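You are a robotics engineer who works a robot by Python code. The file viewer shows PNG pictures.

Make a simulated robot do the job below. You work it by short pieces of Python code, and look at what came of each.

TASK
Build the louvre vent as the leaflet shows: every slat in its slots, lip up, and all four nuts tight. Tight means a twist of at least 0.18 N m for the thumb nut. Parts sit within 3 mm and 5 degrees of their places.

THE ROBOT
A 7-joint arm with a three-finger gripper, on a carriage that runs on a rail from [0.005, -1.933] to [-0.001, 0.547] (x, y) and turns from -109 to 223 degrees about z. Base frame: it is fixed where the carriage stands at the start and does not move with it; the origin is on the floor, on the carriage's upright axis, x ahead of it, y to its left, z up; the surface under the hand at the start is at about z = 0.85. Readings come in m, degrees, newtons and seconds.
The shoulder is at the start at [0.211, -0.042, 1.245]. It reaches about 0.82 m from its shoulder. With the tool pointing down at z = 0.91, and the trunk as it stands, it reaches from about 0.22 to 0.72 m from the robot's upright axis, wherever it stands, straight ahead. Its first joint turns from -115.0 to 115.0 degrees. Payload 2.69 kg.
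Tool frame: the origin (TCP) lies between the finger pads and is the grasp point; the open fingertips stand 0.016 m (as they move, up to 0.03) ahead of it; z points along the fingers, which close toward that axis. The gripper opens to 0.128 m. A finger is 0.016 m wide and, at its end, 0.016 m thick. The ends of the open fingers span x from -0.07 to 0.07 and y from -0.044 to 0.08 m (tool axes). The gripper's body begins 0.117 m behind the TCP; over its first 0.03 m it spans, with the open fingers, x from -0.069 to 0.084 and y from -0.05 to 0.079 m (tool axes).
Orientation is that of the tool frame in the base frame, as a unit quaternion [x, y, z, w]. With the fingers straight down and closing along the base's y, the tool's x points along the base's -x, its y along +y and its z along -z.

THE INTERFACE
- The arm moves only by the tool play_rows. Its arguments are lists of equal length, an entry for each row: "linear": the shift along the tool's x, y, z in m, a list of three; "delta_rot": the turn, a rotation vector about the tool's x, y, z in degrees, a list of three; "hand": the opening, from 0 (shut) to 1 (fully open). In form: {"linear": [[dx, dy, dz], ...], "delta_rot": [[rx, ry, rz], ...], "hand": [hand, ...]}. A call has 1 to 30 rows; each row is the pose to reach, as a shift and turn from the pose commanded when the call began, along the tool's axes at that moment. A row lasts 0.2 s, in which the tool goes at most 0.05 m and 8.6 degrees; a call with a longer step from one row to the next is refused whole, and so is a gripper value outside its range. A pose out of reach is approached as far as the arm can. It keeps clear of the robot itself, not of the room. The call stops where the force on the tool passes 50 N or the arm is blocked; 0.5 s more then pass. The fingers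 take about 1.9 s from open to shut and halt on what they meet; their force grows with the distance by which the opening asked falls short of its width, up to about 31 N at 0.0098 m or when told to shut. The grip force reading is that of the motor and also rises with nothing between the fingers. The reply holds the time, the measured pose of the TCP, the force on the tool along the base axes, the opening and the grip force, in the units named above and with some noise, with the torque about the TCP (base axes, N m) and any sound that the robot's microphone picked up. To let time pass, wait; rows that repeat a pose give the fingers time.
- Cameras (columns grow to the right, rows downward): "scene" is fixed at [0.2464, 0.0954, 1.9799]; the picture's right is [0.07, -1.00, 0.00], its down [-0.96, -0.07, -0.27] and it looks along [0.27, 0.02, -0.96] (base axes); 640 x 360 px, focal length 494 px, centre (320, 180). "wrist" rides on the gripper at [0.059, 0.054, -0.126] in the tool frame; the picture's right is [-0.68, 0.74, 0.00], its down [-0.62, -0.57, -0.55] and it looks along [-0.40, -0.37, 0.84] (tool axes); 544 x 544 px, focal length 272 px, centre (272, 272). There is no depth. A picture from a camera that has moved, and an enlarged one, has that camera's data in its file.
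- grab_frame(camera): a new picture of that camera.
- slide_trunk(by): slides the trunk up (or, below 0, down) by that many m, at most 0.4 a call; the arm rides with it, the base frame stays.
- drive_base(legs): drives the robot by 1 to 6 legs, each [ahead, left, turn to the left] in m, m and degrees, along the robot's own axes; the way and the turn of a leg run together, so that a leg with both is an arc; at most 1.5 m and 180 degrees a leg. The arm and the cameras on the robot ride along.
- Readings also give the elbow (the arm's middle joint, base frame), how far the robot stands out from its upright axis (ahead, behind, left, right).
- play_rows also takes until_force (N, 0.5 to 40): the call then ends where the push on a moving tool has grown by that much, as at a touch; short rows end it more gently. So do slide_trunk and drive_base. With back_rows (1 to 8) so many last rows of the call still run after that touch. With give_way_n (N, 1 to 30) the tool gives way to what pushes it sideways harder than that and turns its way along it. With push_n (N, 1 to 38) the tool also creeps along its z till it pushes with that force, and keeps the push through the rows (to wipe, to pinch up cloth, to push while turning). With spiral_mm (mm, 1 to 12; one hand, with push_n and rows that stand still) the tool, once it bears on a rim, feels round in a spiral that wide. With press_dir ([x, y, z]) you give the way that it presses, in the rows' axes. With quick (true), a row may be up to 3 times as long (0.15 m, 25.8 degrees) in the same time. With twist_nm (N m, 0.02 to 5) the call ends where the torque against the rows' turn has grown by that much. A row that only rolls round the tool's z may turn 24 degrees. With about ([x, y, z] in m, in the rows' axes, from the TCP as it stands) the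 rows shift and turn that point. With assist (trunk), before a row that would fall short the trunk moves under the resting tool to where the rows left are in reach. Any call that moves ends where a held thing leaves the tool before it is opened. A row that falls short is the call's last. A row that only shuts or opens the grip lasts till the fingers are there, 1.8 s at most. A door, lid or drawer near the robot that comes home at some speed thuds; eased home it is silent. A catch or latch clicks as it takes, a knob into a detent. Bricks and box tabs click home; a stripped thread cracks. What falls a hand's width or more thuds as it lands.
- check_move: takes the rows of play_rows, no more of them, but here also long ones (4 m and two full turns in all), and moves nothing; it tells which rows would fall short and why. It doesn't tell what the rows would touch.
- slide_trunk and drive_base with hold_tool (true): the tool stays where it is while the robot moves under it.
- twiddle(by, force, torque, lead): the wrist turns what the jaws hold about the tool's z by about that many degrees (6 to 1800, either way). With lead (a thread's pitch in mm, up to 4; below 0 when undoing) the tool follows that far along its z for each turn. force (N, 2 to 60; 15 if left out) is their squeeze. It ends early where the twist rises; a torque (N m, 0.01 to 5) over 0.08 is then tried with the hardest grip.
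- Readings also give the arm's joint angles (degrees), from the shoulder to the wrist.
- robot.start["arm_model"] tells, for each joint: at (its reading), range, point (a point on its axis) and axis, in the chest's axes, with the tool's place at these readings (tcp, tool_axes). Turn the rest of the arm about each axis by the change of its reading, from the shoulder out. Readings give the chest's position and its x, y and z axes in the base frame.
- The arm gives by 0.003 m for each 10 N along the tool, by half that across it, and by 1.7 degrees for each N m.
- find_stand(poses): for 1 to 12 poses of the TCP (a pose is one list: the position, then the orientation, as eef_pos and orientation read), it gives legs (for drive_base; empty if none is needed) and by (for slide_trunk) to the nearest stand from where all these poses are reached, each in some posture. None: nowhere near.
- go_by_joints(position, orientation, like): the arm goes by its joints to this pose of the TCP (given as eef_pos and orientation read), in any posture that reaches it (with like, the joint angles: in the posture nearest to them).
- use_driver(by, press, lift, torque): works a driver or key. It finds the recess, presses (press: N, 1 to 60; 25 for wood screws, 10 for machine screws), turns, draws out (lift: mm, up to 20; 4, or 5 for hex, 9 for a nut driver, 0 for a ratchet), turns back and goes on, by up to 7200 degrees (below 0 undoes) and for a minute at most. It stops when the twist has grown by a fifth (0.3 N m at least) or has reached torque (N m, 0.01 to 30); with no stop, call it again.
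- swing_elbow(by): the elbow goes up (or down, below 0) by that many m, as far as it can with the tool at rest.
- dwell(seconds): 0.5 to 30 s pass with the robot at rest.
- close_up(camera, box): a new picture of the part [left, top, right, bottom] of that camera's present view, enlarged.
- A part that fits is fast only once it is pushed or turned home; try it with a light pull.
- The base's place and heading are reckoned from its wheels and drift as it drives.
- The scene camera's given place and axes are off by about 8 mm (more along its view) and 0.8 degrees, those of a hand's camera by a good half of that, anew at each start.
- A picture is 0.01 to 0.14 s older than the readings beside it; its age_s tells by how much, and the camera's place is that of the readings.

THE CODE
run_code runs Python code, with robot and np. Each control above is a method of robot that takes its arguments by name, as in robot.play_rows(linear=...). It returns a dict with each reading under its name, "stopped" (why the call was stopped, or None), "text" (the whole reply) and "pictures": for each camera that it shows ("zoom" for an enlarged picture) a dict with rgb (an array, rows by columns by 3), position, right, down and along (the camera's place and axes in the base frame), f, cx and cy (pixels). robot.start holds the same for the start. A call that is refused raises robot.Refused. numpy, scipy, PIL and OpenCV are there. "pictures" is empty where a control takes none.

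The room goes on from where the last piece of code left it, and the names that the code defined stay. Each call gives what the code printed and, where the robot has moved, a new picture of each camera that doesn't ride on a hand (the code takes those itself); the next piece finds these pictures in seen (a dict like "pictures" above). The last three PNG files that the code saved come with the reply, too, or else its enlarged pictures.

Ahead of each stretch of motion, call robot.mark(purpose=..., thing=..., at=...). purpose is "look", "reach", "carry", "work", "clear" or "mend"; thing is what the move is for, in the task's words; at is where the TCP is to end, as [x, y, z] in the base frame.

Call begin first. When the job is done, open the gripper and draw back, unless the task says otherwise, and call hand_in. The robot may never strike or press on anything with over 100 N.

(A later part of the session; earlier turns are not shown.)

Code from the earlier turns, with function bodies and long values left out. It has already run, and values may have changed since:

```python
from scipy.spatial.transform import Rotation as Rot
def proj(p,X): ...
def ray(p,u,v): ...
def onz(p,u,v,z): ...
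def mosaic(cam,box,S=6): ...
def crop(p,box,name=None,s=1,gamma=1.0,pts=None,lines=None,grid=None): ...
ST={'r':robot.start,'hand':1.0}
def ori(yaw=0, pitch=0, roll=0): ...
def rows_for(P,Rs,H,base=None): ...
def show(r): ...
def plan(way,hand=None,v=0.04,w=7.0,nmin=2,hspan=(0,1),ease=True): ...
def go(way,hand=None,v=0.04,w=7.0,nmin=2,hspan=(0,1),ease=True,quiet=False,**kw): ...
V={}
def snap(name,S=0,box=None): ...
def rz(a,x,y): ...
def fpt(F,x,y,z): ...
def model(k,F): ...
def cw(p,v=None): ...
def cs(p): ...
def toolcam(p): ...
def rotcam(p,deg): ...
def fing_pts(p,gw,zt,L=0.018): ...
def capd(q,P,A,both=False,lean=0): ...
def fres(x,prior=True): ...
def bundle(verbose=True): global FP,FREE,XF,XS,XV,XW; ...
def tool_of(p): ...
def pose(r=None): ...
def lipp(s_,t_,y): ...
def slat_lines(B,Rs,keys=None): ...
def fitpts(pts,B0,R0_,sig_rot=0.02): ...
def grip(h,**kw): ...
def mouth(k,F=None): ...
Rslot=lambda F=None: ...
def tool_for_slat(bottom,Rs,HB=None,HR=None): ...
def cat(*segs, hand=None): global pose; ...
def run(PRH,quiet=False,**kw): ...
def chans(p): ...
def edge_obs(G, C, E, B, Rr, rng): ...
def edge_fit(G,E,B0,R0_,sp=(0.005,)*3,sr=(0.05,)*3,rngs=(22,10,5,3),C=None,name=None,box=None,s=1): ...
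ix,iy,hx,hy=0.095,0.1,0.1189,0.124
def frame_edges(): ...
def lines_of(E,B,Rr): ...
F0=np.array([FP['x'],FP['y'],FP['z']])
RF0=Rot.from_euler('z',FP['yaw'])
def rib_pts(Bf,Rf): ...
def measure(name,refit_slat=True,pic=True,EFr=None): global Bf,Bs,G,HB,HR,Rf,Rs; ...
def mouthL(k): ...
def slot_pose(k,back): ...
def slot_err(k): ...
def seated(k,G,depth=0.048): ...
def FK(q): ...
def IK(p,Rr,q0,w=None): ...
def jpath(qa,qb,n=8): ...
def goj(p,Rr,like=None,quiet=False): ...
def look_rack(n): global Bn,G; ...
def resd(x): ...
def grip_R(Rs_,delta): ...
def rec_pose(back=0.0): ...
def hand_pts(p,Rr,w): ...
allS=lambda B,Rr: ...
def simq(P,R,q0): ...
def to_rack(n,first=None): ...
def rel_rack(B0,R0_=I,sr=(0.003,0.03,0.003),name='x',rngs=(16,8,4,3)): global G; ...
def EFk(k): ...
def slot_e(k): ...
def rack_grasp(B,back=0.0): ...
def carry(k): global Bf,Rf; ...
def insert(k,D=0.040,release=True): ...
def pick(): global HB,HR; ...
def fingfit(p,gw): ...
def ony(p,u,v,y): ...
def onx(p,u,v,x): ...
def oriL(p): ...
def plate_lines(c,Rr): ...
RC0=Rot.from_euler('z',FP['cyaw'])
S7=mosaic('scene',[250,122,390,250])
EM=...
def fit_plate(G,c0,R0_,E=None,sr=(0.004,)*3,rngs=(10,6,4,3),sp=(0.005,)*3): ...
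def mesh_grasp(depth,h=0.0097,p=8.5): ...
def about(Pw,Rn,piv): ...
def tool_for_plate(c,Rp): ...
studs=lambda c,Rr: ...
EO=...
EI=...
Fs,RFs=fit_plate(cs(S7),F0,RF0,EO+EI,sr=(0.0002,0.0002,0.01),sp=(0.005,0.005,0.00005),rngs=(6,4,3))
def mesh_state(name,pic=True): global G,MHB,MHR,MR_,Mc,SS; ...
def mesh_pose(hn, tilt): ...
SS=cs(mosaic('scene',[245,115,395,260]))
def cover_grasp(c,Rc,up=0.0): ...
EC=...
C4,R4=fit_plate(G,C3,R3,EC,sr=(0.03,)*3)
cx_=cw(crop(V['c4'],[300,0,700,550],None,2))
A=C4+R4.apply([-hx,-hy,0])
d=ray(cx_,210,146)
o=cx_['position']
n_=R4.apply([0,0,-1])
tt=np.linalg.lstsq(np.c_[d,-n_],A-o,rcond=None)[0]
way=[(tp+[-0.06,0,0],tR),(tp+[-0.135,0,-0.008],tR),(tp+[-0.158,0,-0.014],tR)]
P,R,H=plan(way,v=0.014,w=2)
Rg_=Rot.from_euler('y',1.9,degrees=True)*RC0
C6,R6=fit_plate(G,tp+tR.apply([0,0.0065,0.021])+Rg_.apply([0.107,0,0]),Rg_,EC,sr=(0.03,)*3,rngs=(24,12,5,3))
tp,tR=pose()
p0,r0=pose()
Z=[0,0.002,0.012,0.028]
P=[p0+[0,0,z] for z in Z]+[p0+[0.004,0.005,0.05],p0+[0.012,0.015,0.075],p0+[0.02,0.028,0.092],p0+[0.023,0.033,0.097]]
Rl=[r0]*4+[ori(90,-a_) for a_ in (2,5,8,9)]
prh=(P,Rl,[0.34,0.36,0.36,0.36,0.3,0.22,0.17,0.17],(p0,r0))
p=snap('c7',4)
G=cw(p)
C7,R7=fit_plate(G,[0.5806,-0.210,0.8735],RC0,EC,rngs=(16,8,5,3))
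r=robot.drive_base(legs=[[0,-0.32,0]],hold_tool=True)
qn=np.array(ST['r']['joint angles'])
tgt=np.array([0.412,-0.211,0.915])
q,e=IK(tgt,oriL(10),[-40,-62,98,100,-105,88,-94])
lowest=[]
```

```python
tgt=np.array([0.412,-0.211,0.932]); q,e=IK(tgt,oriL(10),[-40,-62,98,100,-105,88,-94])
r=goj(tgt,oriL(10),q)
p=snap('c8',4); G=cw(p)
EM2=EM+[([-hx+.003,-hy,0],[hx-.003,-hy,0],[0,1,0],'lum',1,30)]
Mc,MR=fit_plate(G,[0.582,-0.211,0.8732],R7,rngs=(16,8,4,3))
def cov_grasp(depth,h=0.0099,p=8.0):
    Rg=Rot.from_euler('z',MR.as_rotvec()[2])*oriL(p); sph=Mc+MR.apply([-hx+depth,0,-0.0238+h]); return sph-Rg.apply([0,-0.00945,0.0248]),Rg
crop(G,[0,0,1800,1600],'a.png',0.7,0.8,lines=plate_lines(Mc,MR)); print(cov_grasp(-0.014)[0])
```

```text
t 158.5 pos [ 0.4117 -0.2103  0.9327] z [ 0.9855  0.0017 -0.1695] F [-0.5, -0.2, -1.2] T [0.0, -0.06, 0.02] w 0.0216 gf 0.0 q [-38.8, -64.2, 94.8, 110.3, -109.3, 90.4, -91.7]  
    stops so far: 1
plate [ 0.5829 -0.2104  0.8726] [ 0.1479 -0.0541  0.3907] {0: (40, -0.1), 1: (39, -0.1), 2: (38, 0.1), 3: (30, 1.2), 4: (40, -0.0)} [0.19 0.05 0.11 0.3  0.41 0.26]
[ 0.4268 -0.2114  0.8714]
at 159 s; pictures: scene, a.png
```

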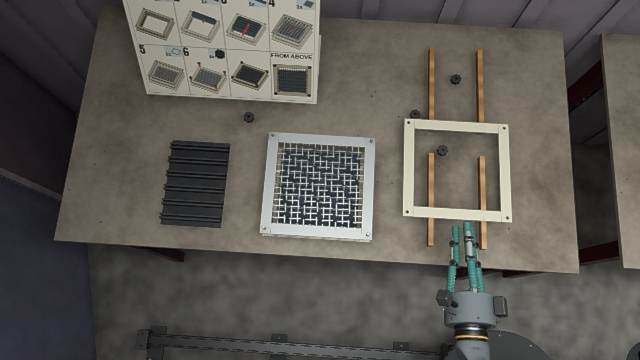

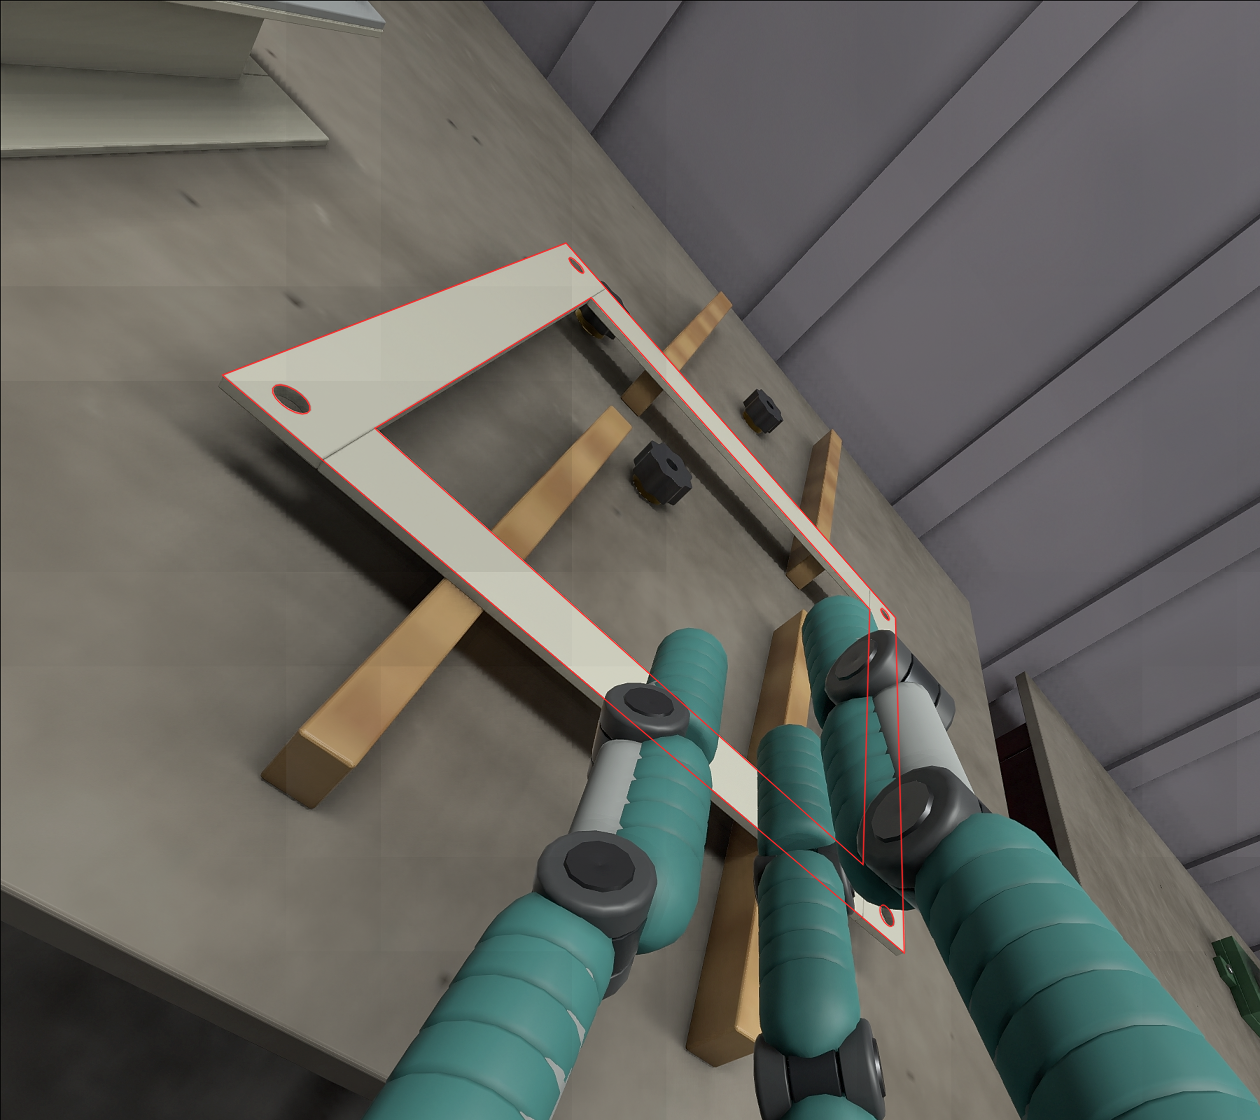

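```python
r=go([cov_grasp(-0.014,0.0118)],v=0.014,w=2)
def pair_rel(name,sr=(0.004,)*3):
    global G,Mc,MR
    p=snap(name,4); G=cw(p); Mc,MR=fit_plate(G,Mc,MR,sr=sr); tp,tR=p['tool']
    o=MR.inv().apply(tp+tR.apply([[0.0164,-0.00945,0.0248],[-0.0164,-0.00945,0.0248]])-Mc)+[hx,0,0.0238]
    print('pair centre in cover axes',o*1000,(MR.inv()*tR).as_matrix()[:,2]); return o.mean(0)
o=pair_rel('c9')
if not r['stopped'] and o[2]>0.009:
    r=go([cov_grasp(-0.008,0.0100),cov_grasp(0.0205,0.0098)],v=0.005,w=2,ease=False,until_force=3)
    o=pair_rel('c10',(0.01,)*3)
crop(G,[200,100,1700,1500],'a.png',0.8,0.8,lines=plate_lines(Mc,MR));
```

```text
t 160.4 pos [ 0.4271 -0.2093  0.8727] z [ 0.9898  0.0012 -0.1426] F [0.1, 0.1, -0.9] T [-0.01, 0.04, -0.02] w 0.0216 gf 0.1 q [-39.4, -59.6, 107.8, 93.3, -113.3, 94.8, -97.1]  
    joints allow a turn about the tool's z of: [180.0, -80.0] | stops so far: 1
plate [ 0.5827 -0.212   0.873 ] [-0.039  -0.0667  0.3851] {0: (40, -0.0), 1: (40, -0.1), 2: (33, 0.1), 3: (30, 1.8), 4: (40, -0.0)} [0.18 0.05 0.06 0.29 0.28 0.29]
pair centre in cover axes [[-13.1943  16.1053  10.1123]
 [-13.3281 -16.6942  10.0067]] [ 0.9897 -0.0036 -0.1431]
t 162.2 pos [ 0.4606 -0.2104  0.8721] z [ 0.9898  0.0071 -0.1426] F [-0.3, 0.1, -1.3] T [-0.01, 0.02, 0.01] w 0.0219 gf 0.5 q [-34.3, -57.6, 107.5, 91.9, -121.5, 98.3, -100.3]  
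    joints allow a turn about the tool's z of: [180.0, -70.0] | stops so far: 1
plate [ 0.5707 -0.2153  0.8785] [0.1584 0.4956 0.8071] {0: (40, 0.1), 1: (39, 0.9), 2: (23, -0.1), 4: (39, -0.0)} [0.19 0.07 0.08 0.44 0.51 0.55]
pair centre in cover axes [[ 32.4065  21.5304   5.0628]
 [ 32.2128 -11.2689   5.1421]] [ 0.9911 -0.0062 -0.1331]
at 162 s; pictures: scene, a.png
```

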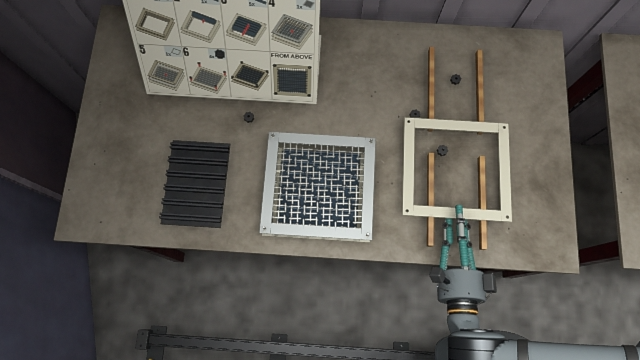

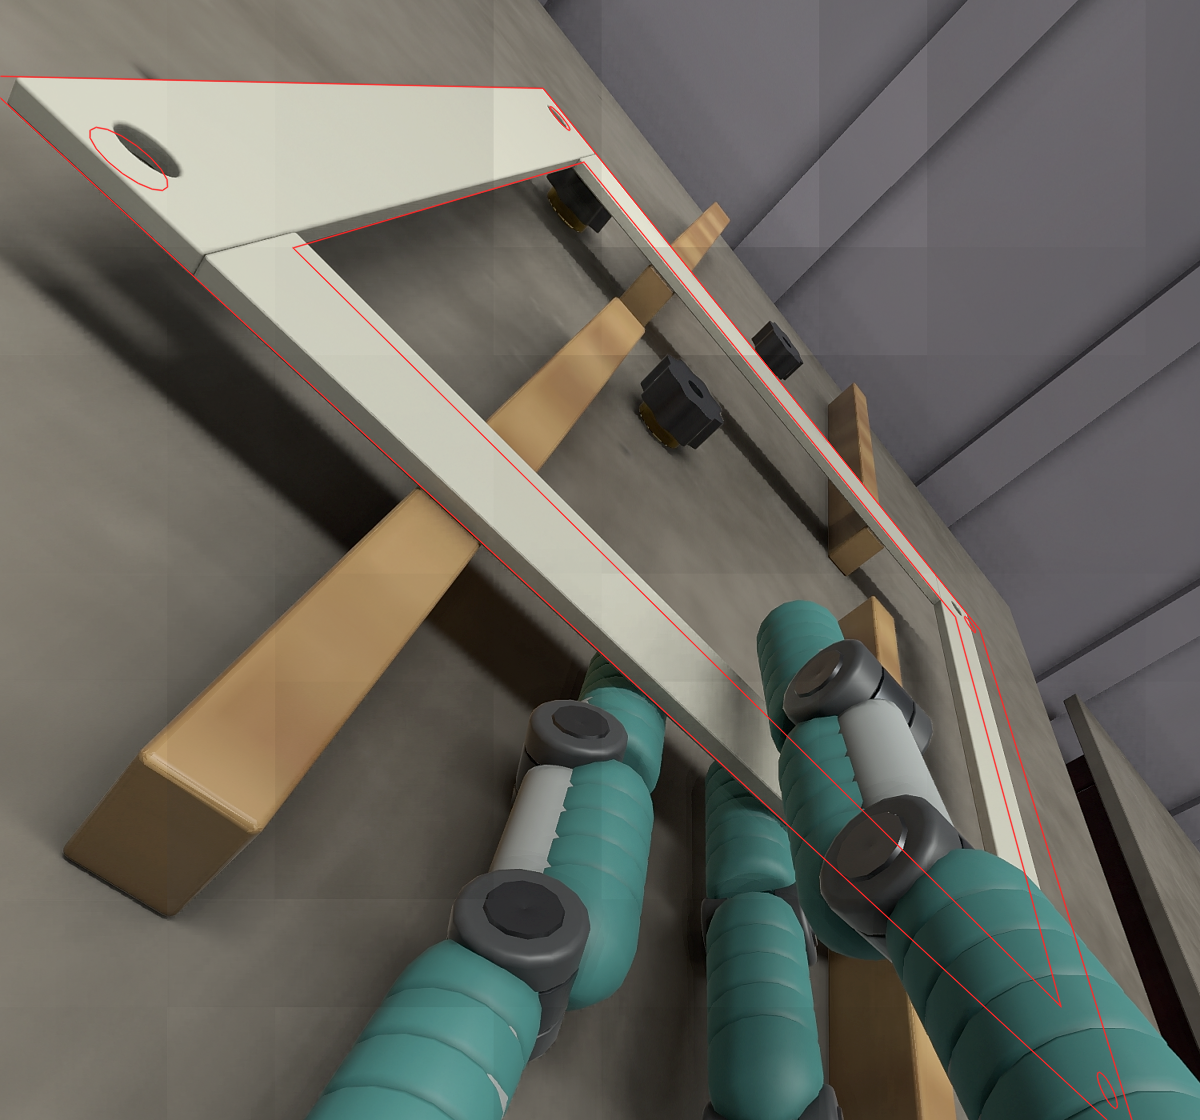

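```python
ca=crop(V['c10'],[200,100,1700,1500],None,0.8)
pts=[(ca,(18,77),[-hx,hy,0]),(ca,(205,255),[-hx,iy,0]),(ca,(298,233),[-ix,iy,0]),(ca,(147,150),[-0.109,0.114,0]),(ca,(543,89),[hx,hy,0]),(ca,(583,157),[ix,iy,0]),(ca,(957,608),[0.109,-0.114,0])]
Mc,MR,e=fitpts(pts,np.array([0.583,-0.212,0.873]),RC0,0.02); print(Mc,MR.as_rotvec(degrees=True),e.round(1))
EK=[([-hx+.003,hy,0],[hx-.003,hy,0],[0,-1,0],'lum',1,40),([-ix+.002,iy,0],[ix-.003,iy,0],[0,1,0],'lum',1,40),
    ([-hx,hy-.003,0],[-hx,0.0,0],[1,0,0],'lum',1,40),([-ix,iy-.002,0],[-ix,0.02,0],[-1,0,0],'lum',1,30),
    ([hx,hy-.003,0],[hx,-hy+.003,0],[-1,0,0],'lum',1,40),([-0.04,-hy,0],[hx-.003,-hy,0],[0,1,0],'lum',1,30)]
Mc,MR=fit_plate(G,Mc,MR,EK,sr=(0.01,)*3,rngs=(6,4,3)); tp,tR=V['c10']['tool']
print('pair centre',(MR.inv().apply(tp+tR.apply([[0.0164,-0.00945,0.0248],[-0.0164,-0.00945,0.0248]])-Mc)+[hx,0,0.0238])*1000)
crop(G,[200,100,1700,1500],'a.png',0.8,0.8,lines=plate_lines(Mc,MR));
```

```text
[ 0.5849 -0.2112  0.8747] [ 0.0588 -0.1868  0.205 ] [-1.  -0.2  0.6  0.1 -2.4 -1.1  2.7  0.9  0.8 -1.3 -1.4  1.2  0.7  0.6  0.1 -0.2  0.1]
plate [ 0.5845 -0.211   0.8746] [ 0.005  -0.1245  0.2631] {0: (40, -0.0), 1: (40, 0.0), 2: (40, 0.1), 3: (28, 2.0), 4: (40, 0.1), 5: (30, -0.3)} [0.08 0.03 0.03 0.22 0.2  0.26]
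pair centre [[ 18.1859  16.5695  10.0078]
 [ 18.3039 -16.2303   9.9985]]
at 162 s; pictures: a.png
```

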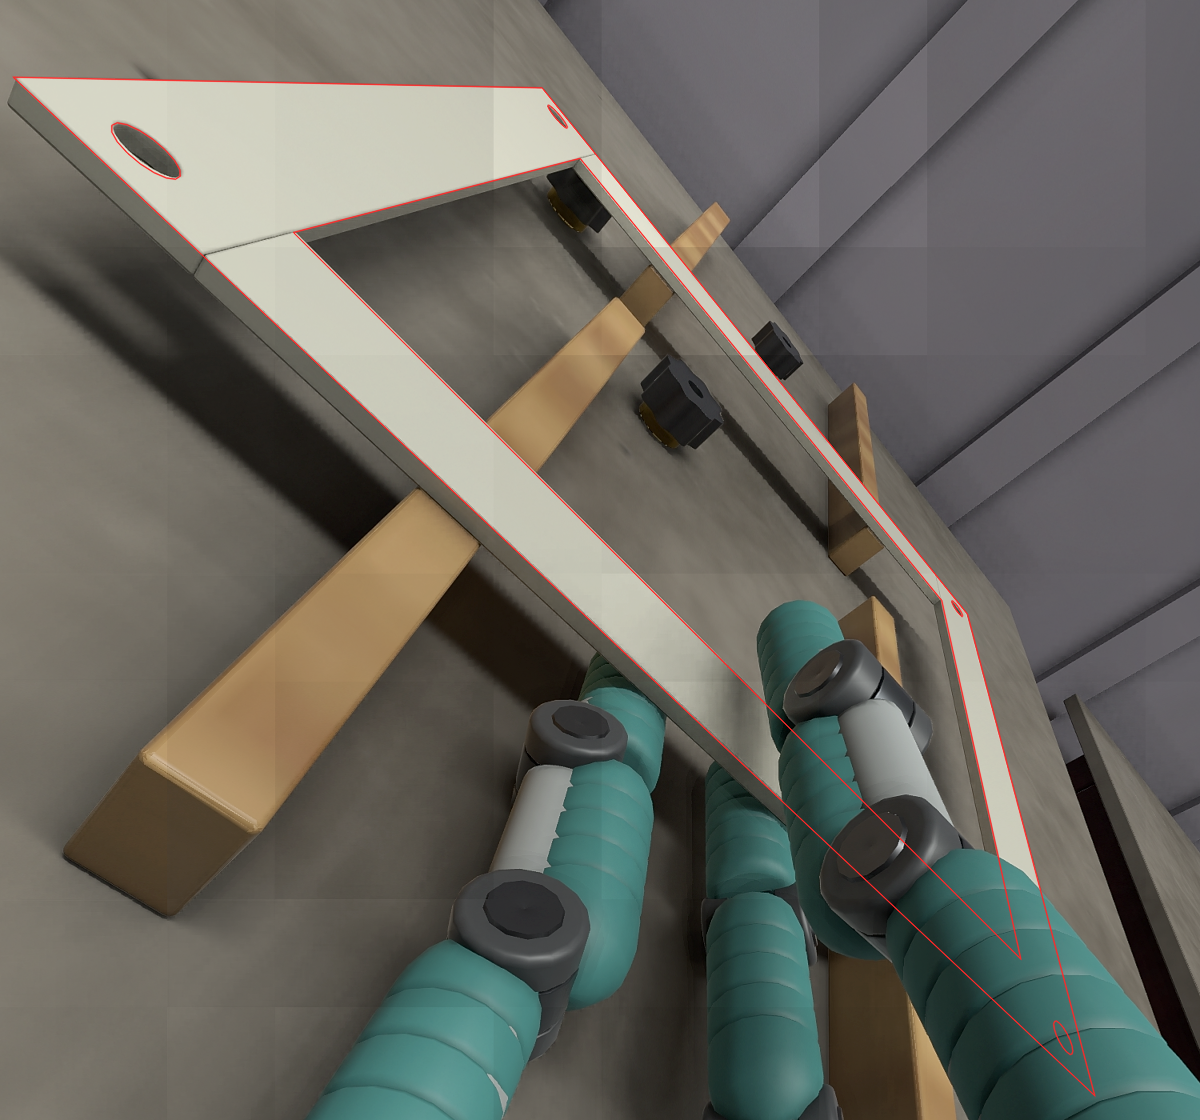

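```python
tp,tR=pose()
r=run(([tp+[0,0,-0.001],tp+[0.002,0,-0.001],tp+[0.0045,0,-0.001]],[tR]*3,[0.17]*3,(tp,tR)),until_force=3)
def pair_rel(name,sr=(0.01,)*3):
    global G,Mc,MR
    p=snap(name,4); G=cw(p); Mc,MR=fit_plate(G,Mc,MR,EK,sr=sr,rngs=(9,6,4,3)); tp,tR=p['tool']
    o=MR.inv().apply(tp+tR.apply([[0.0164,-0.00945,0.0248],[-0.0164,-0.00945,0.0248]])-Mc)+[hx,0,0.0238]
    print('pair centre in cover axes',o*1000,(MR.inv()*tR).as_matrix()[:,2]); return o.mean(0)
o=pair_rel('c11')
crop(G,[200,100,1700,1500],'a.png',0.7,0.8,lines=plate_lines(Mc,MR))
crop(cs(mosaic('scene',[425,185,495,275])),[0,0,420,540],'b.png',2,0.8);
```

```text
t 163.2 pos [ 0.4645 -0.2101  0.8706] z [ 0.9897  0.011  -0.1426] F [-2.1, -0.7, -0.2] T [-0.01, 0.03, 0.04] w 0.0217 gf 0.2 q [-33.8, -57.4, 107.6, 91.5, -122.4, 98.6, -100.8]  
    joints allow a turn about the tool's z of: [180.0, -70.0] | stops so far: 1
plate [ 0.5848 -0.2113  0.8734] [ 0.0092 -0.0774  0.2583] {0: (40, -0.0), 1: (40, 0.0), 2: (40, 0.1), 3: (28, 2.1), 4: (40, 0.1), 5: (30, -0.3)} [0.08 0.03 0.03 0.21 0.2  0.25]
pair centre in cover axes [[ 21.594   16.895    9.5097]
 [ 21.7648 -15.9046   9.5097]] [ 0.9895  0.0052 -0.1443]
at 163 s; pictures: scene, a.png, b.png
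```

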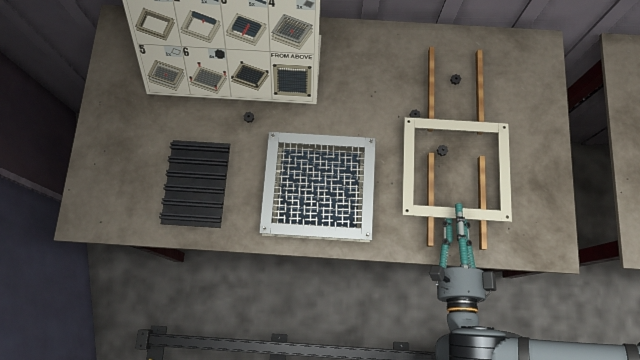

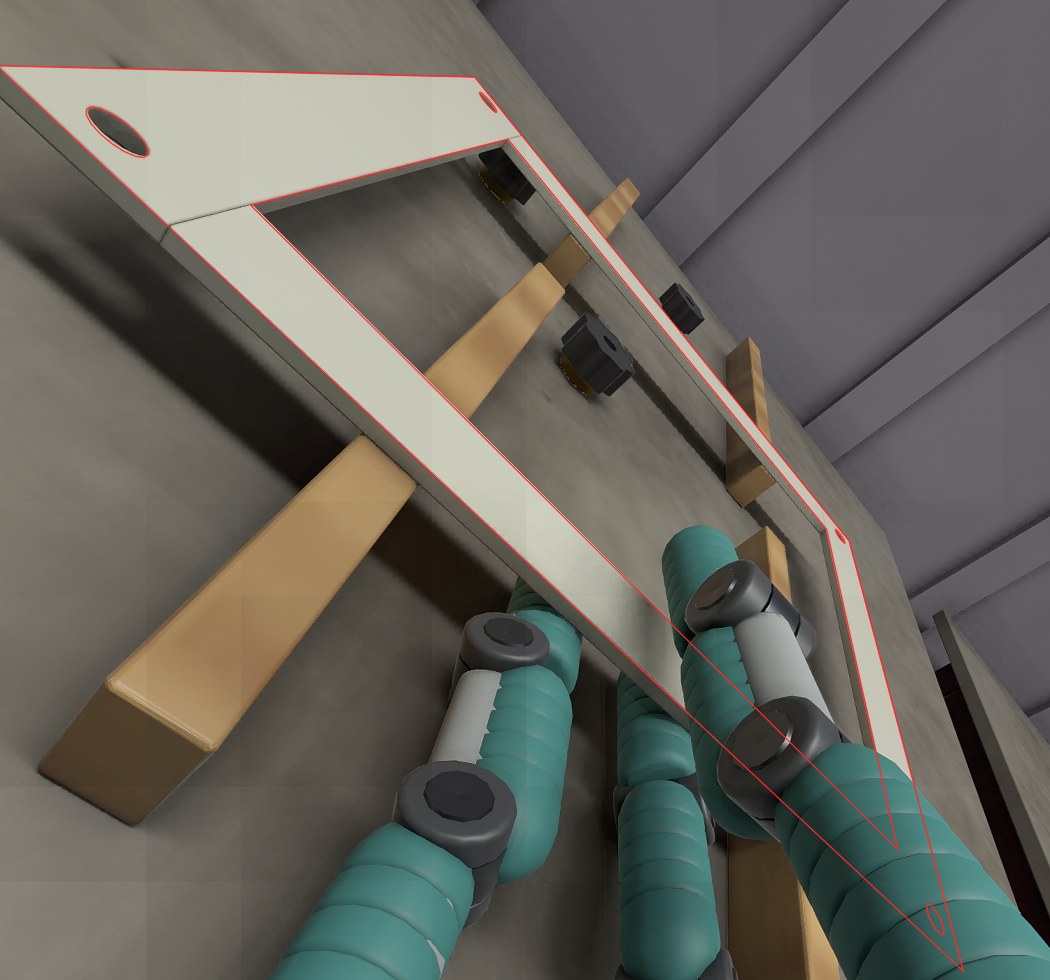

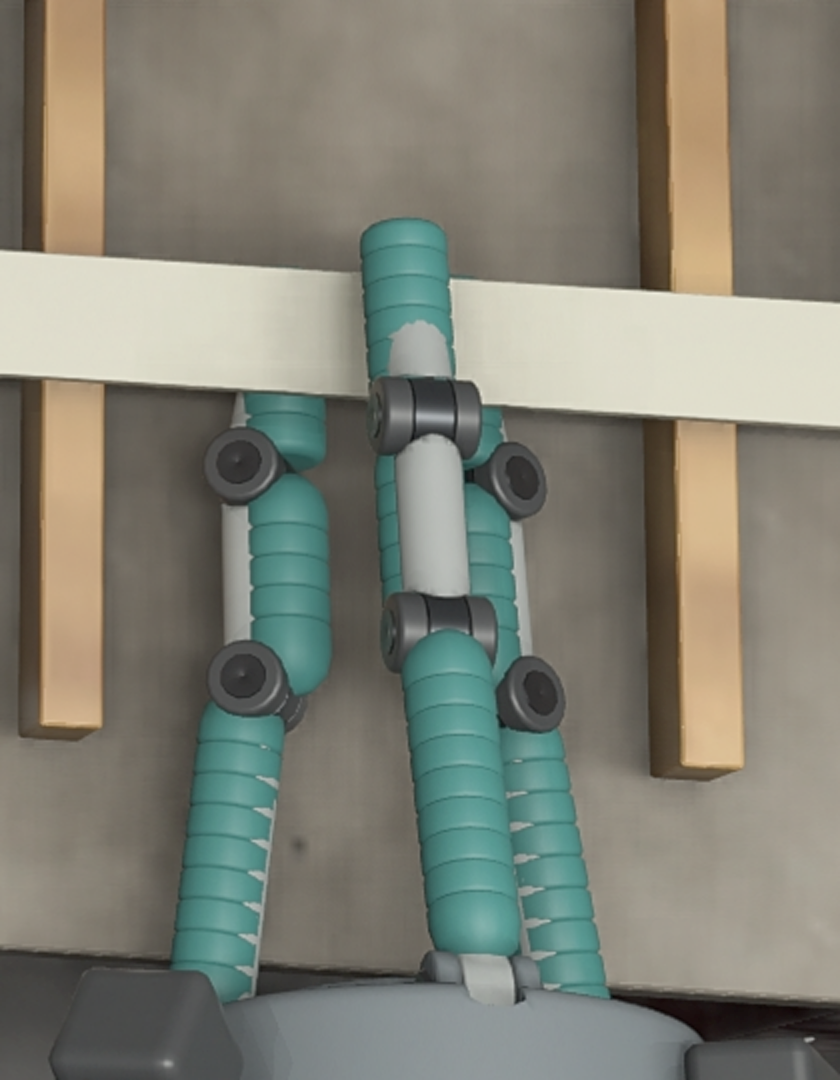

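```python
r=grip(0.0)
p0,r0=pose(); piv=np.array([0,0.003,0.004]); P0=p0+r0.apply(piv); Ry=Rot.from_euler('z',MR.as_rotvec()[2])
robot.mark(purpose='carry',thing='cover',at=[0.398,0.108,0.916])
way=[about(P0+[0,0,0.006],Ry*oriL(4),piv),about(P0+[0,0,0.014],Ry*oriL(0.5),piv),about(P0+[0,0,0.026],Ry*oriL(-2.0),piv)]
if 0.008<r['grip_width']<0.018:
    r=go(way,v=0.004,w=1.2)
p=snap('c12',4); G=cw(p); tp,tR=p['tool']
MHR=Rot.from_rotvec([1.8,0,0],degrees=True)*oriL(0).inv(); MHB=np.array([0,0.0057,0.0025])+MHR.apply([hx,0,0])
crop(G,[0,0,1800,1600],'a.png',0.7,0.8,lines=plate_lines(tp+tR.apply(MHB),tR*MHR));
```

```text
t 164.2 pos [ 0.4657 -0.2103  0.8729] z [ 0.993   0.0121 -0.1178] F [1.5, 0.0, 0.1] T [-0.01, -0.77, 0.04] w 0.0133 gf 30.9 q [-34.1, -57.1, 108.9, 89.8, -122.7, 100.5, -102.0]  
    mean force: [0.63, 0.54, -0.54] | joints allow a turn about the tool's z of: [180.0, -70.0] | stops so far: 1
t 166.7 pos [ 0.4668 -0.2092  0.8956] z [1.    0.008 0.002] F [0.1, -0.6, -6.9] T [0.02, 0.81, 0.03] w 0.0107 gf 30.7 q [-34.7, -56.3, 110.9, 86.4, -124.6, 109.4, -107.9]  
    joints allow a turn about the tool's z of: [170.0, -60.0] | stops so far: 1
at 167 s; pictures: scene, a.png
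```

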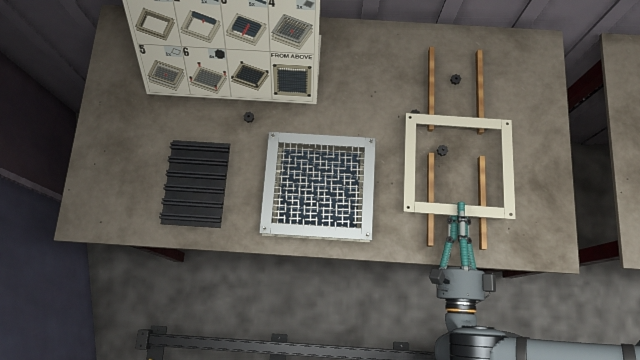

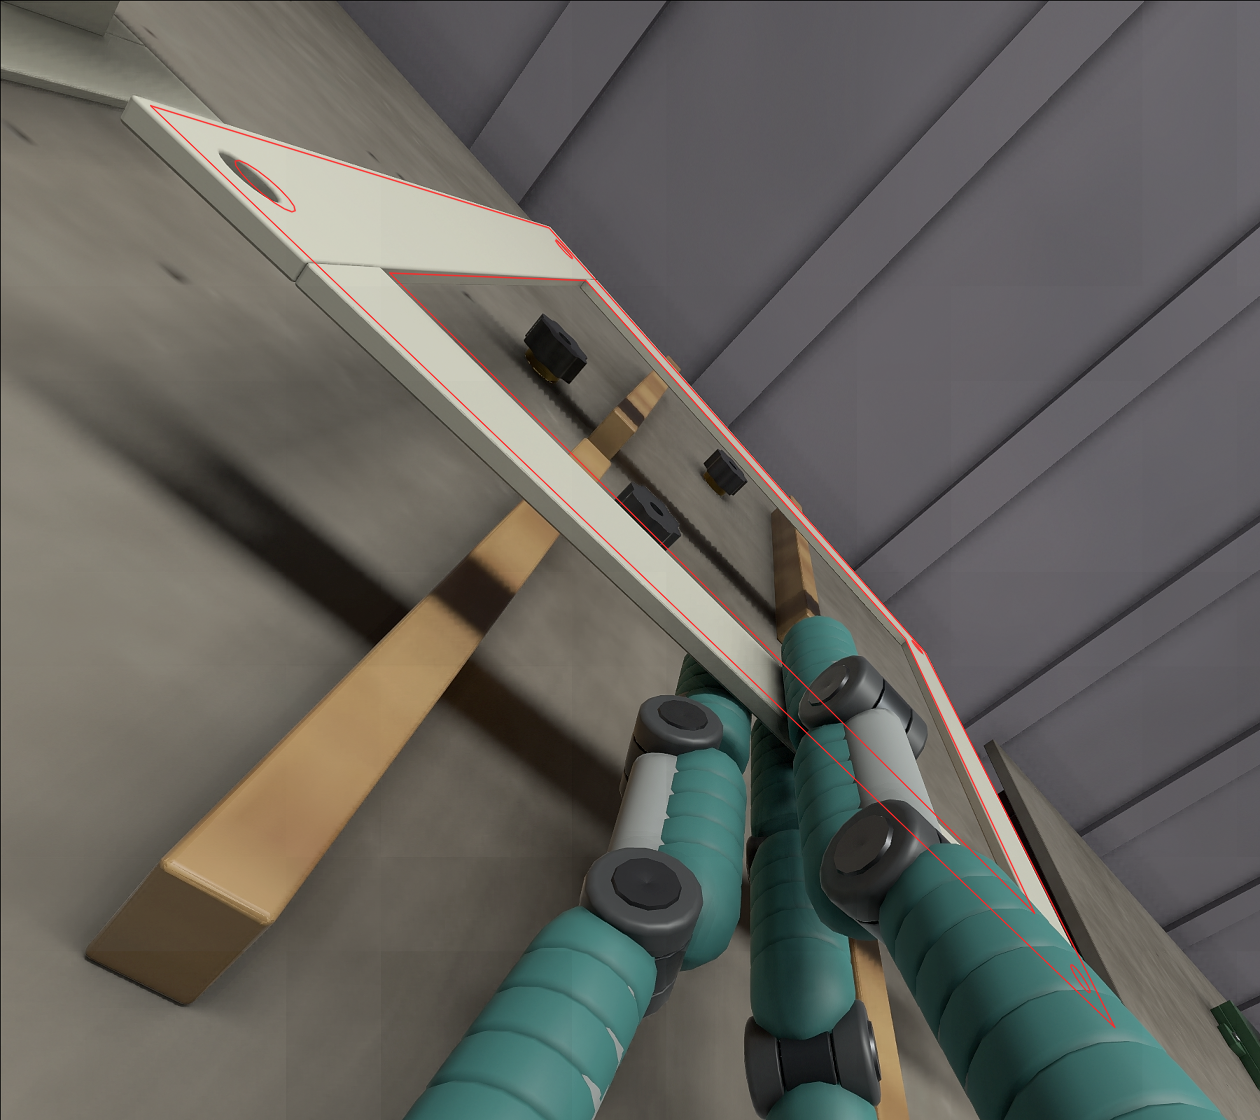

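```python
ca=crop(V['c12'],[0,0,1800,1600],None,0.7)
pts=[(ca,(133,95),[-hx,hy,0]),(ca,(309,262),[-hx,iy,0]),(ca,(382,268),[-ix,iy,0]),(ca,(250,177),[-0.109,0.114,0]),(ca,(550,226),[hx,hy,0]),(ca,(587,281),[ix,iy,0]),(ca,(926,654),[hx,-hy,0])]
Mc,MR_,e=fitpts(pts,tp+tR.apply(MHB),tR*MHR,0.05); print(Mc,MR_.as_rotvec(degrees=True),e.round(1))
Mc,MR_=fit_plate(G,Mc,MR_,EK,sr=(0.01,)*3,rngs=(6,4,3))
MHB=tR.inv().apply(Mc-tp); MHR=tR.inv()*MR_; print('in hand',MHB,(MHR*oriL(0)).as_rotvec(degrees=True),'near edge',MHB+MHR.apply([-hx,0,0]))
tg=tool_for_plate([0.5186,-0.2112,0.947],Rot.from_euler('z',0.002))
way=[(tp+[-0.008,0,0.025],tg[1]),tg]
P,R,H=plan(way,v=0.011,w=1.2); print(len(P),robot.check_move(**rows_for(P,R,H))['text'])
r=go(way,v=0.011,w=1.2)
p=snap('c13',4); G=cw(p); tp,tR=p['tool']; Mc,MR_=fit_plate(G,tp+tR.apply(MHB),tR*MHR,EK,sr=(0.02,)*3,rngs=(9,6,4,3))
MHB=tR.inv().apply(Mc-tp); MHR=tR.inv()*MR_; print('in hand',MHB,(MHR*oriL(0)).as_rotvec(degrees=True))
crop(G,[0,0,1800,1600],'a.png',0.7,0.8,lines=plate_lines(Mc,MR_));
```

```text
[ 0.5859 -0.2088  0.8984] [ 0.051   1.5657 -0.0701] [-0.3 -0.9 -0.2  0.9 -2.  -0.8  2.2  0.9 -0.   0.9 -0.6 -1.3  0.7  0.5  0.  -0.1 -0.1]
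plate [ 0.5843 -0.2092  0.8988] [ 0.027   1.5171 -0.0476] {0: (40, 0.0), 1: (40, 0.1), 2: (38, -0.0), 3: (25, 2.2), 4: (40, 0.1), 5: (30, -0.9)} [0.13 0.04 0.03 0.21 0.19 0.36]
in hand [0.0002 0.0025 0.1175] [ 1.5751 -0.3538  0.0748] near edge [ 0.0009  0.0057 -0.0014]
10 every row is in reach
t 169.9 pos [ 0.4006 -0.2121  0.9424] z [0.9993 0.008  0.036 ] F [-0.7, -0.4, -6.5] T [0.06, 0.74, -0.01] w 0.0107 gf 30.6 q [-42.3, -63.6, 104.2, 99.6, -107.5, 103.6, -99.5]  
    joints allow a turn about the tool's z of: [180.0, -80.0] | stops so far: 1
plate [ 0.5171 -0.212   0.9481] [ 0.0951 -0.4829  0.0458] {0: (40, 0.1), 1: (40, 0.1), 2: (38, 0.2), 3: (26, 2.4), 4: (40, 0.2), 5: (30, -0.3)} [0.13 0.05 0.02 0.23 0.21 0.38]
in hand [0.0002 0.0024 0.1177] [ 1.5642 -0.3586  0.0792]
at 170 s; pictures: scene, a.png
```

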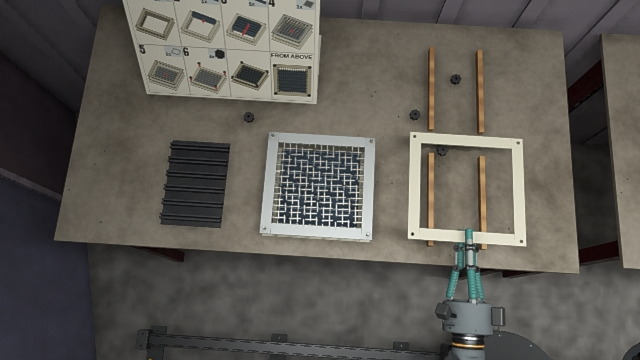

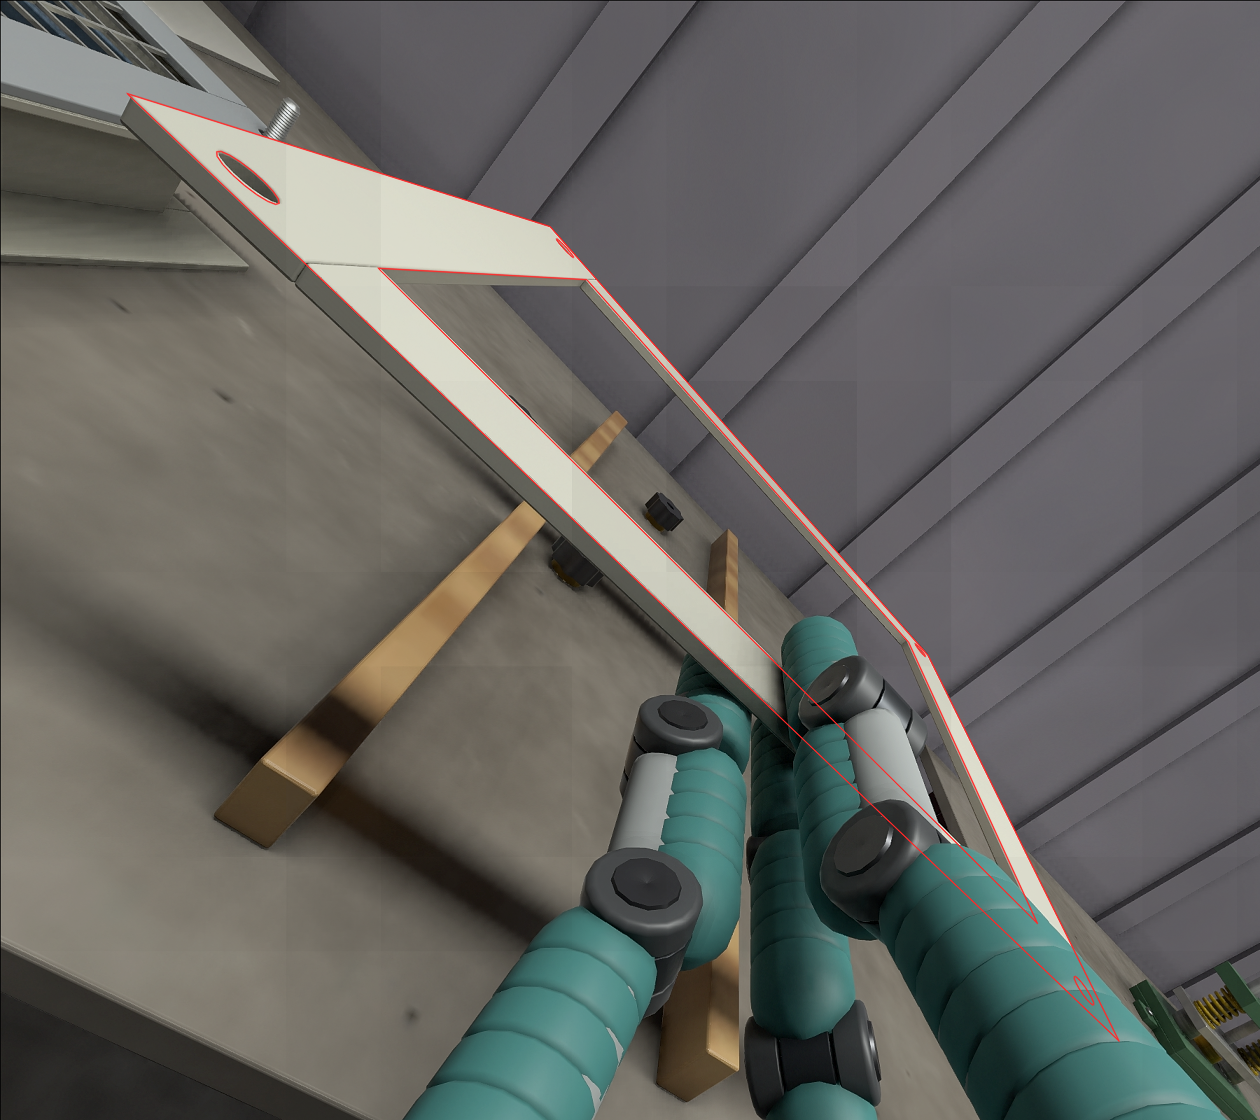

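```python
r=robot.drive_base(legs=[[0,0.3205,0]]); ST['r']=r; show(r); print(r['robot x, y, heading'],r['chest position'])
Fs2,RFs2=np.array([0.5184,0.1074,0.8939]),Rot.from_euler('z',0.0015)
ST_top=np.array([s_[1] for s_ in studs(Fs,RFs)])
# stud tops as the scene camera sees them, put at the known height
s7=cs(S7); UV=proj(s7,ST_top); ST3=np.array([onz(s7,u,v,0.9125) for u,v in UV]); print(ST3)
Fs2=np.r_[ST3.mean(0)[:2],0.8939]; RFs2=Rot.from_euler('z',np.arctan2((ST3[0]+ST3[1]-ST3[2]-ST3[3])[1],(ST3[0]+ST3[1]-ST3[2]-ST3[3])[0])); print(Fs2,RFs2.as_rotvec(degrees=True))
def holes_scene(SS,c,Rr):
    pass
def cover_state(name,pic=True):
    global Mc,MR_,MHB,MHR,G,SS
    p=snap(name,4); G=cw(p); tp,tR=p['tool']
    Mw,MRw=fit_plate(G,tp+tR.apply(WHB),tR*WHR,EK,sr=(0.02,)*3,rngs=(9,6,4,3))
    SS=cs(mosaic('scene',[245,115,395,260]))
    Ms,MRs=fit_plate(SS,Mw,MRw,EO+EI[:2]+[([ix,iy-.003,0],[ix,-iy+.003,0],[1,0,0],'lum',1,30)],sr=(0.0001,0.0001,0.02),sp=(0.005,0.005,0.00003),rngs=(8,5,3))
    # keep height and tilt from the wrist camera, slide along the scene ray for x and y
    uv=proj(SS,Ms)[0]; Ms=onz(SS,*uv,Mw[2]); rv=MRw.as_rotvec(); rv[2]=MRs.as_rotvec()[2]; MRs=Rot.from_rotvec(rv)
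    Mc,MR_=Ms,MRs; MHB=tR.inv().apply(Mc-tp); MHR=tR.inv()*MR_
    for n,(a_,b_),S_ in zip(('FL','FR','NL','NR'),((1,1),(1,-1),(-1,1),(-1,-1)),ST3):
        print(n,'hole underside vs stud top mm',(Mc+MR_.apply([a_*0.109,b_*0.114,-0.004])-S_)*1000)
    if pic:
        crop(G,[0,0,1800,1600],'a.png',0.7,0.8,lines=plate_lines(Mw,MRw)[:1]+studs(F0,RF0))
        crop(SS,[0,0,900,870],'b.png',1.3,0.8,pts=ST3,lines=plate_lines(Mc,MR_)[2:])
WHB,WHR=MHB.copy(),MHR
cover_state('c14')
```

```text
t 172.4 pos [0.4023 0.1072 0.9412] z [0.9993 0.005  0.037 ] F [1.0, 0.1, -6.3] T [-0.01, 0.78, 0.0] w 0.0107 gf 30.9 q [-42.3, -63.6, 104.2, 99.5, -107.5, 103.7, -99.6]  
    stops so far: 1
[0.0024, -0.1977, -0.0] [0.0021, -0.1998, 1.264]
[[ 0.6276  0.2217  0.9125]
 [ 0.628  -0.0065  0.9125]
 [ 0.4096  0.2215  0.9125]
 [ 0.41   -0.007   0.9125]]
[0.5188 0.1074 0.8939] [0.     0.     0.0841]
plate [0.5168 0.1073 0.9478] [ 0.0122 -0.4077  0.0416] {0: (39, 0.2), 1: (40, 0.1), 2: (38, 0.1), 3: (23, 2.7), 4: (40, 0.3), 5: (30, -0.3)} [0.14 0.05 0.02 0.25 0.24 0.44]
plate [0.5172 0.1074 0.9493] [ 0.0108 -0.4074 -0.2891] {0: (30, -0.1), 1: (30, -0.2), 2: (5, 2.8), 3: (30, -0.2), 4: (30, -0.3), 5: (27, -0.0)} [0.09 0.02 0.21 0.1  0.1  0.36]
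FL hole underside vs stud top mm [-0.4574 -0.8182 32.1065]
FR hole underside vs stud top mm [-1.9652 -0.6005 32.0541]
NL hole underside vs stud top mm [-0.4549  0.4599 30.5556]
NR hole underside vs stud top mm [-1.9631  0.9615 30.5031]
at 172 s; pictures: scene, a.png, b.png
```

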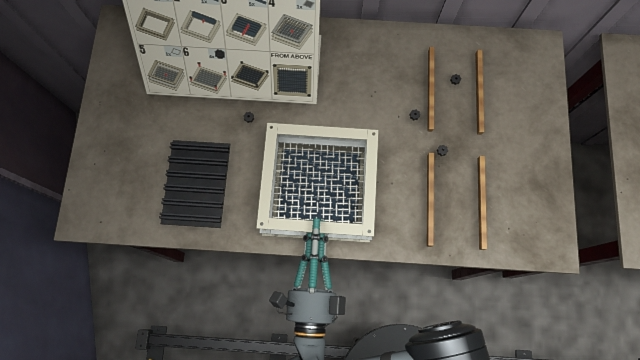

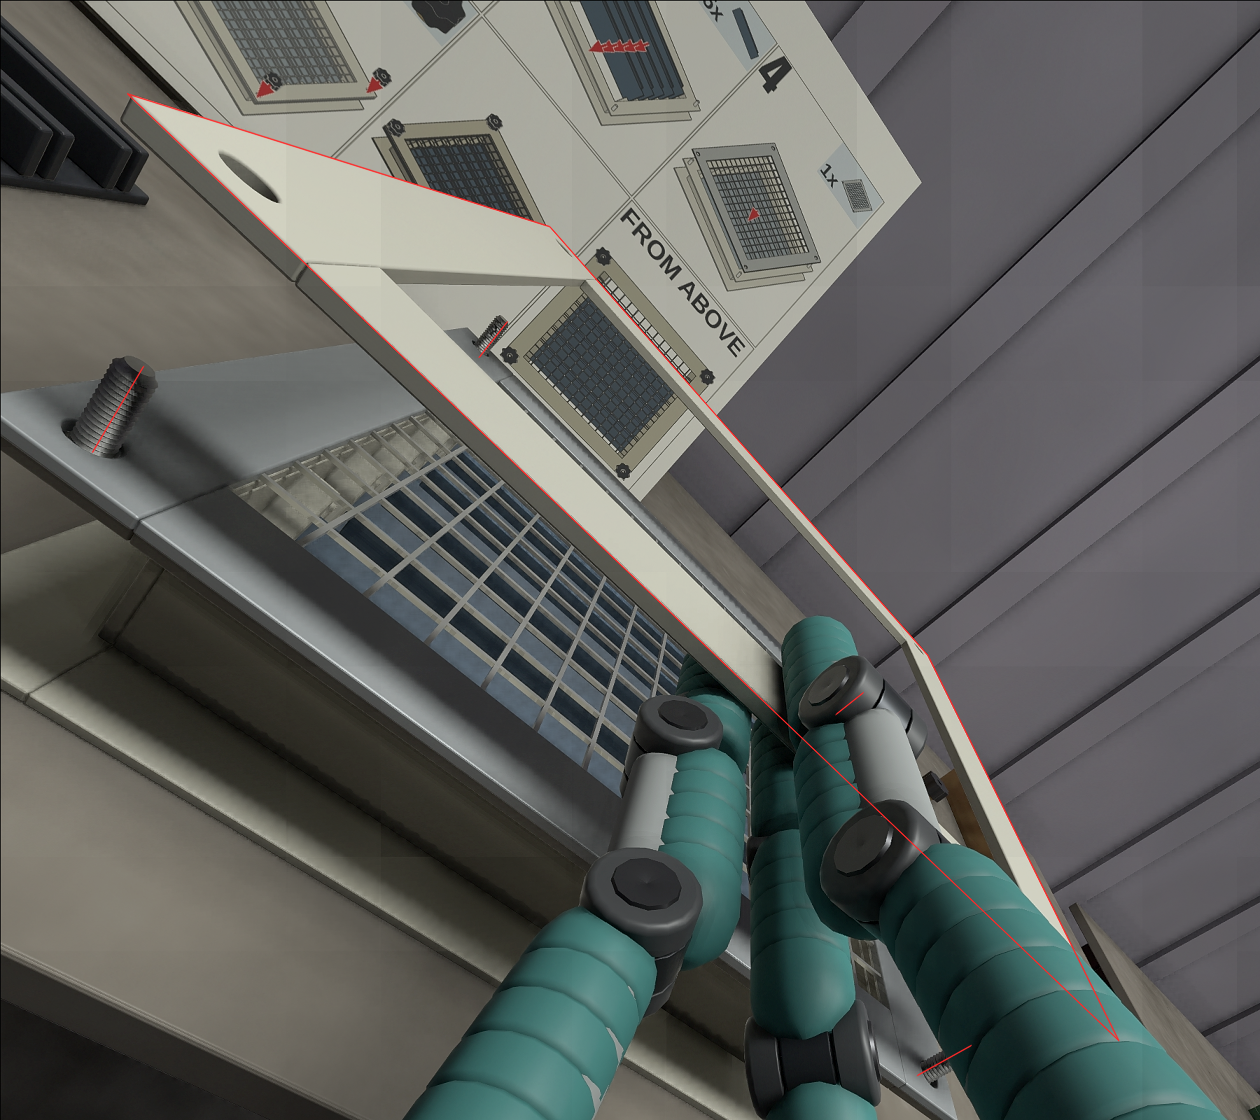

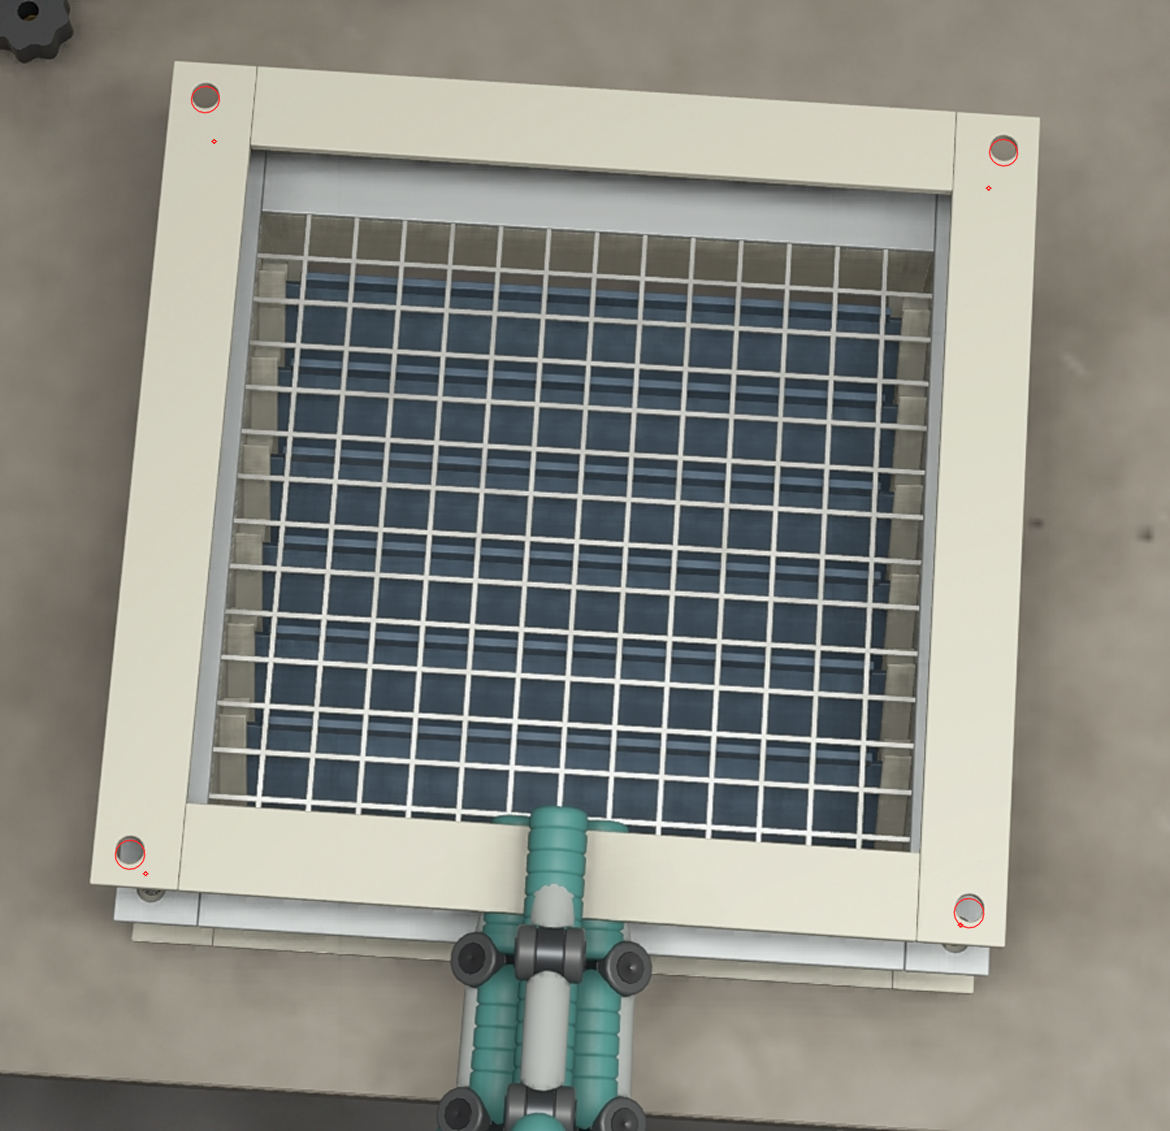

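```python
print(ST3, Fs2, RFs2.as_rotvec(degrees=True), MHB, MHR.as_rotvec(degrees=True), hx,hy,ix,iy)
```

```text
[[ 0.6276  0.2217  0.9125]
 [ 0.628  -0.0065  0.9125]
 [ 0.4096  0.2215  0.9125]
 [ 0.41   -0.007   0.9125]] [0.5188 0.1074 0.8939] [0.     0.     0.0841] [0.0004 0.0023 0.1185] [-67.7405 -68.6345 -70.4616] 0.1189 0.124 0.095 0.1
at 172 s; pictures: none, as the robot has not moved
```

```python
def cover_pose(hf,tilt,dx=0,dy=0,yaw=0):
    # hf: far holes' underside above the stud tops; tilt: far edge down
    Rp=Rot.from_euler('z',yaw,degrees=True)*RFs2*Rot.from_euler('y',tilt,degrees=True)
    far=(ST3[0]+ST3[1])/2+np.array([dx,dy,hf])
    return tool_for_plate(far-Rp.apply([0.109,0,-0.004]),Rp)
print(Mc,MR_.as_rotvec(degrees=True))
p,R=cover_pose(0.005,2.7,dx=-0.0005)
print(p,R.as_matrix()[:,2],pose()[0],pose()[1].as_matrix()[:,2])
robot.mark(purpose='carry',thing='cover ring',at=[float(v) for v in p])
r=go([(p,R)],v=0.006,w=1.0,until_force=4)
cover_state('c15')
```

```text
[0.5176 0.1074 0.9478] [ 0.0122 -0.4077 -0.2891]
[0.4001 0.1055 0.9267] [ 0.9997  0.0131 -0.0194] [0.3992 0.1063 0.9414] [0.9994 0.0066 0.0348]
t 173.8 pos [0.4028 0.1058 0.9257] z [ 0.9997  0.011  -0.021 ] F [0.5, -0.1, -5.7] T [-0.01, 0.8, 0.02] w 0.0107 gf 31.1 q [-41.8, -64.0, 104.2, 99.8, -107.3, 99.6, -97.2]  
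    joints allow a turn about the tool's z of: [170.0, -80.0] | stops so far: 1
plate [0.5185 0.1063 0.9254] [0.0626 2.8763 0.2796] {0: (38, 0.1), 1: (40, 0.1), 2: (38, 0.0), 3: (15, 2.5), 4: (40, 0.2), 5: (30, -0.6)} [0.15 0.06 0.04 0.25 0.26 0.42]
plate [0.5196 0.1073 0.9271] [ 0.0694  2.8764 -0.0066] {0: (30, -0.1), 1: (30, -0.1), 2: (30, -0.0), 3: (30, -0.2), 4: (30, -0.2), 5: (9, 0.1)} [0.08 0.02 0.19 0.1  0.1  0.29]
FL hole underside vs stud top mm [ 1.1007 -0.3665  3.588 ]
FR hole underside vs stud top mm [ 0.7105 -0.1514  3.3396]
NL hole underside vs stud top mm [ 1.3696 -0.1692 14.5271]
NR hole underside vs stud top mm [ 0.9789  0.3297 14.2787]
at 174 s; pictures: scene, a.png, b.png
```

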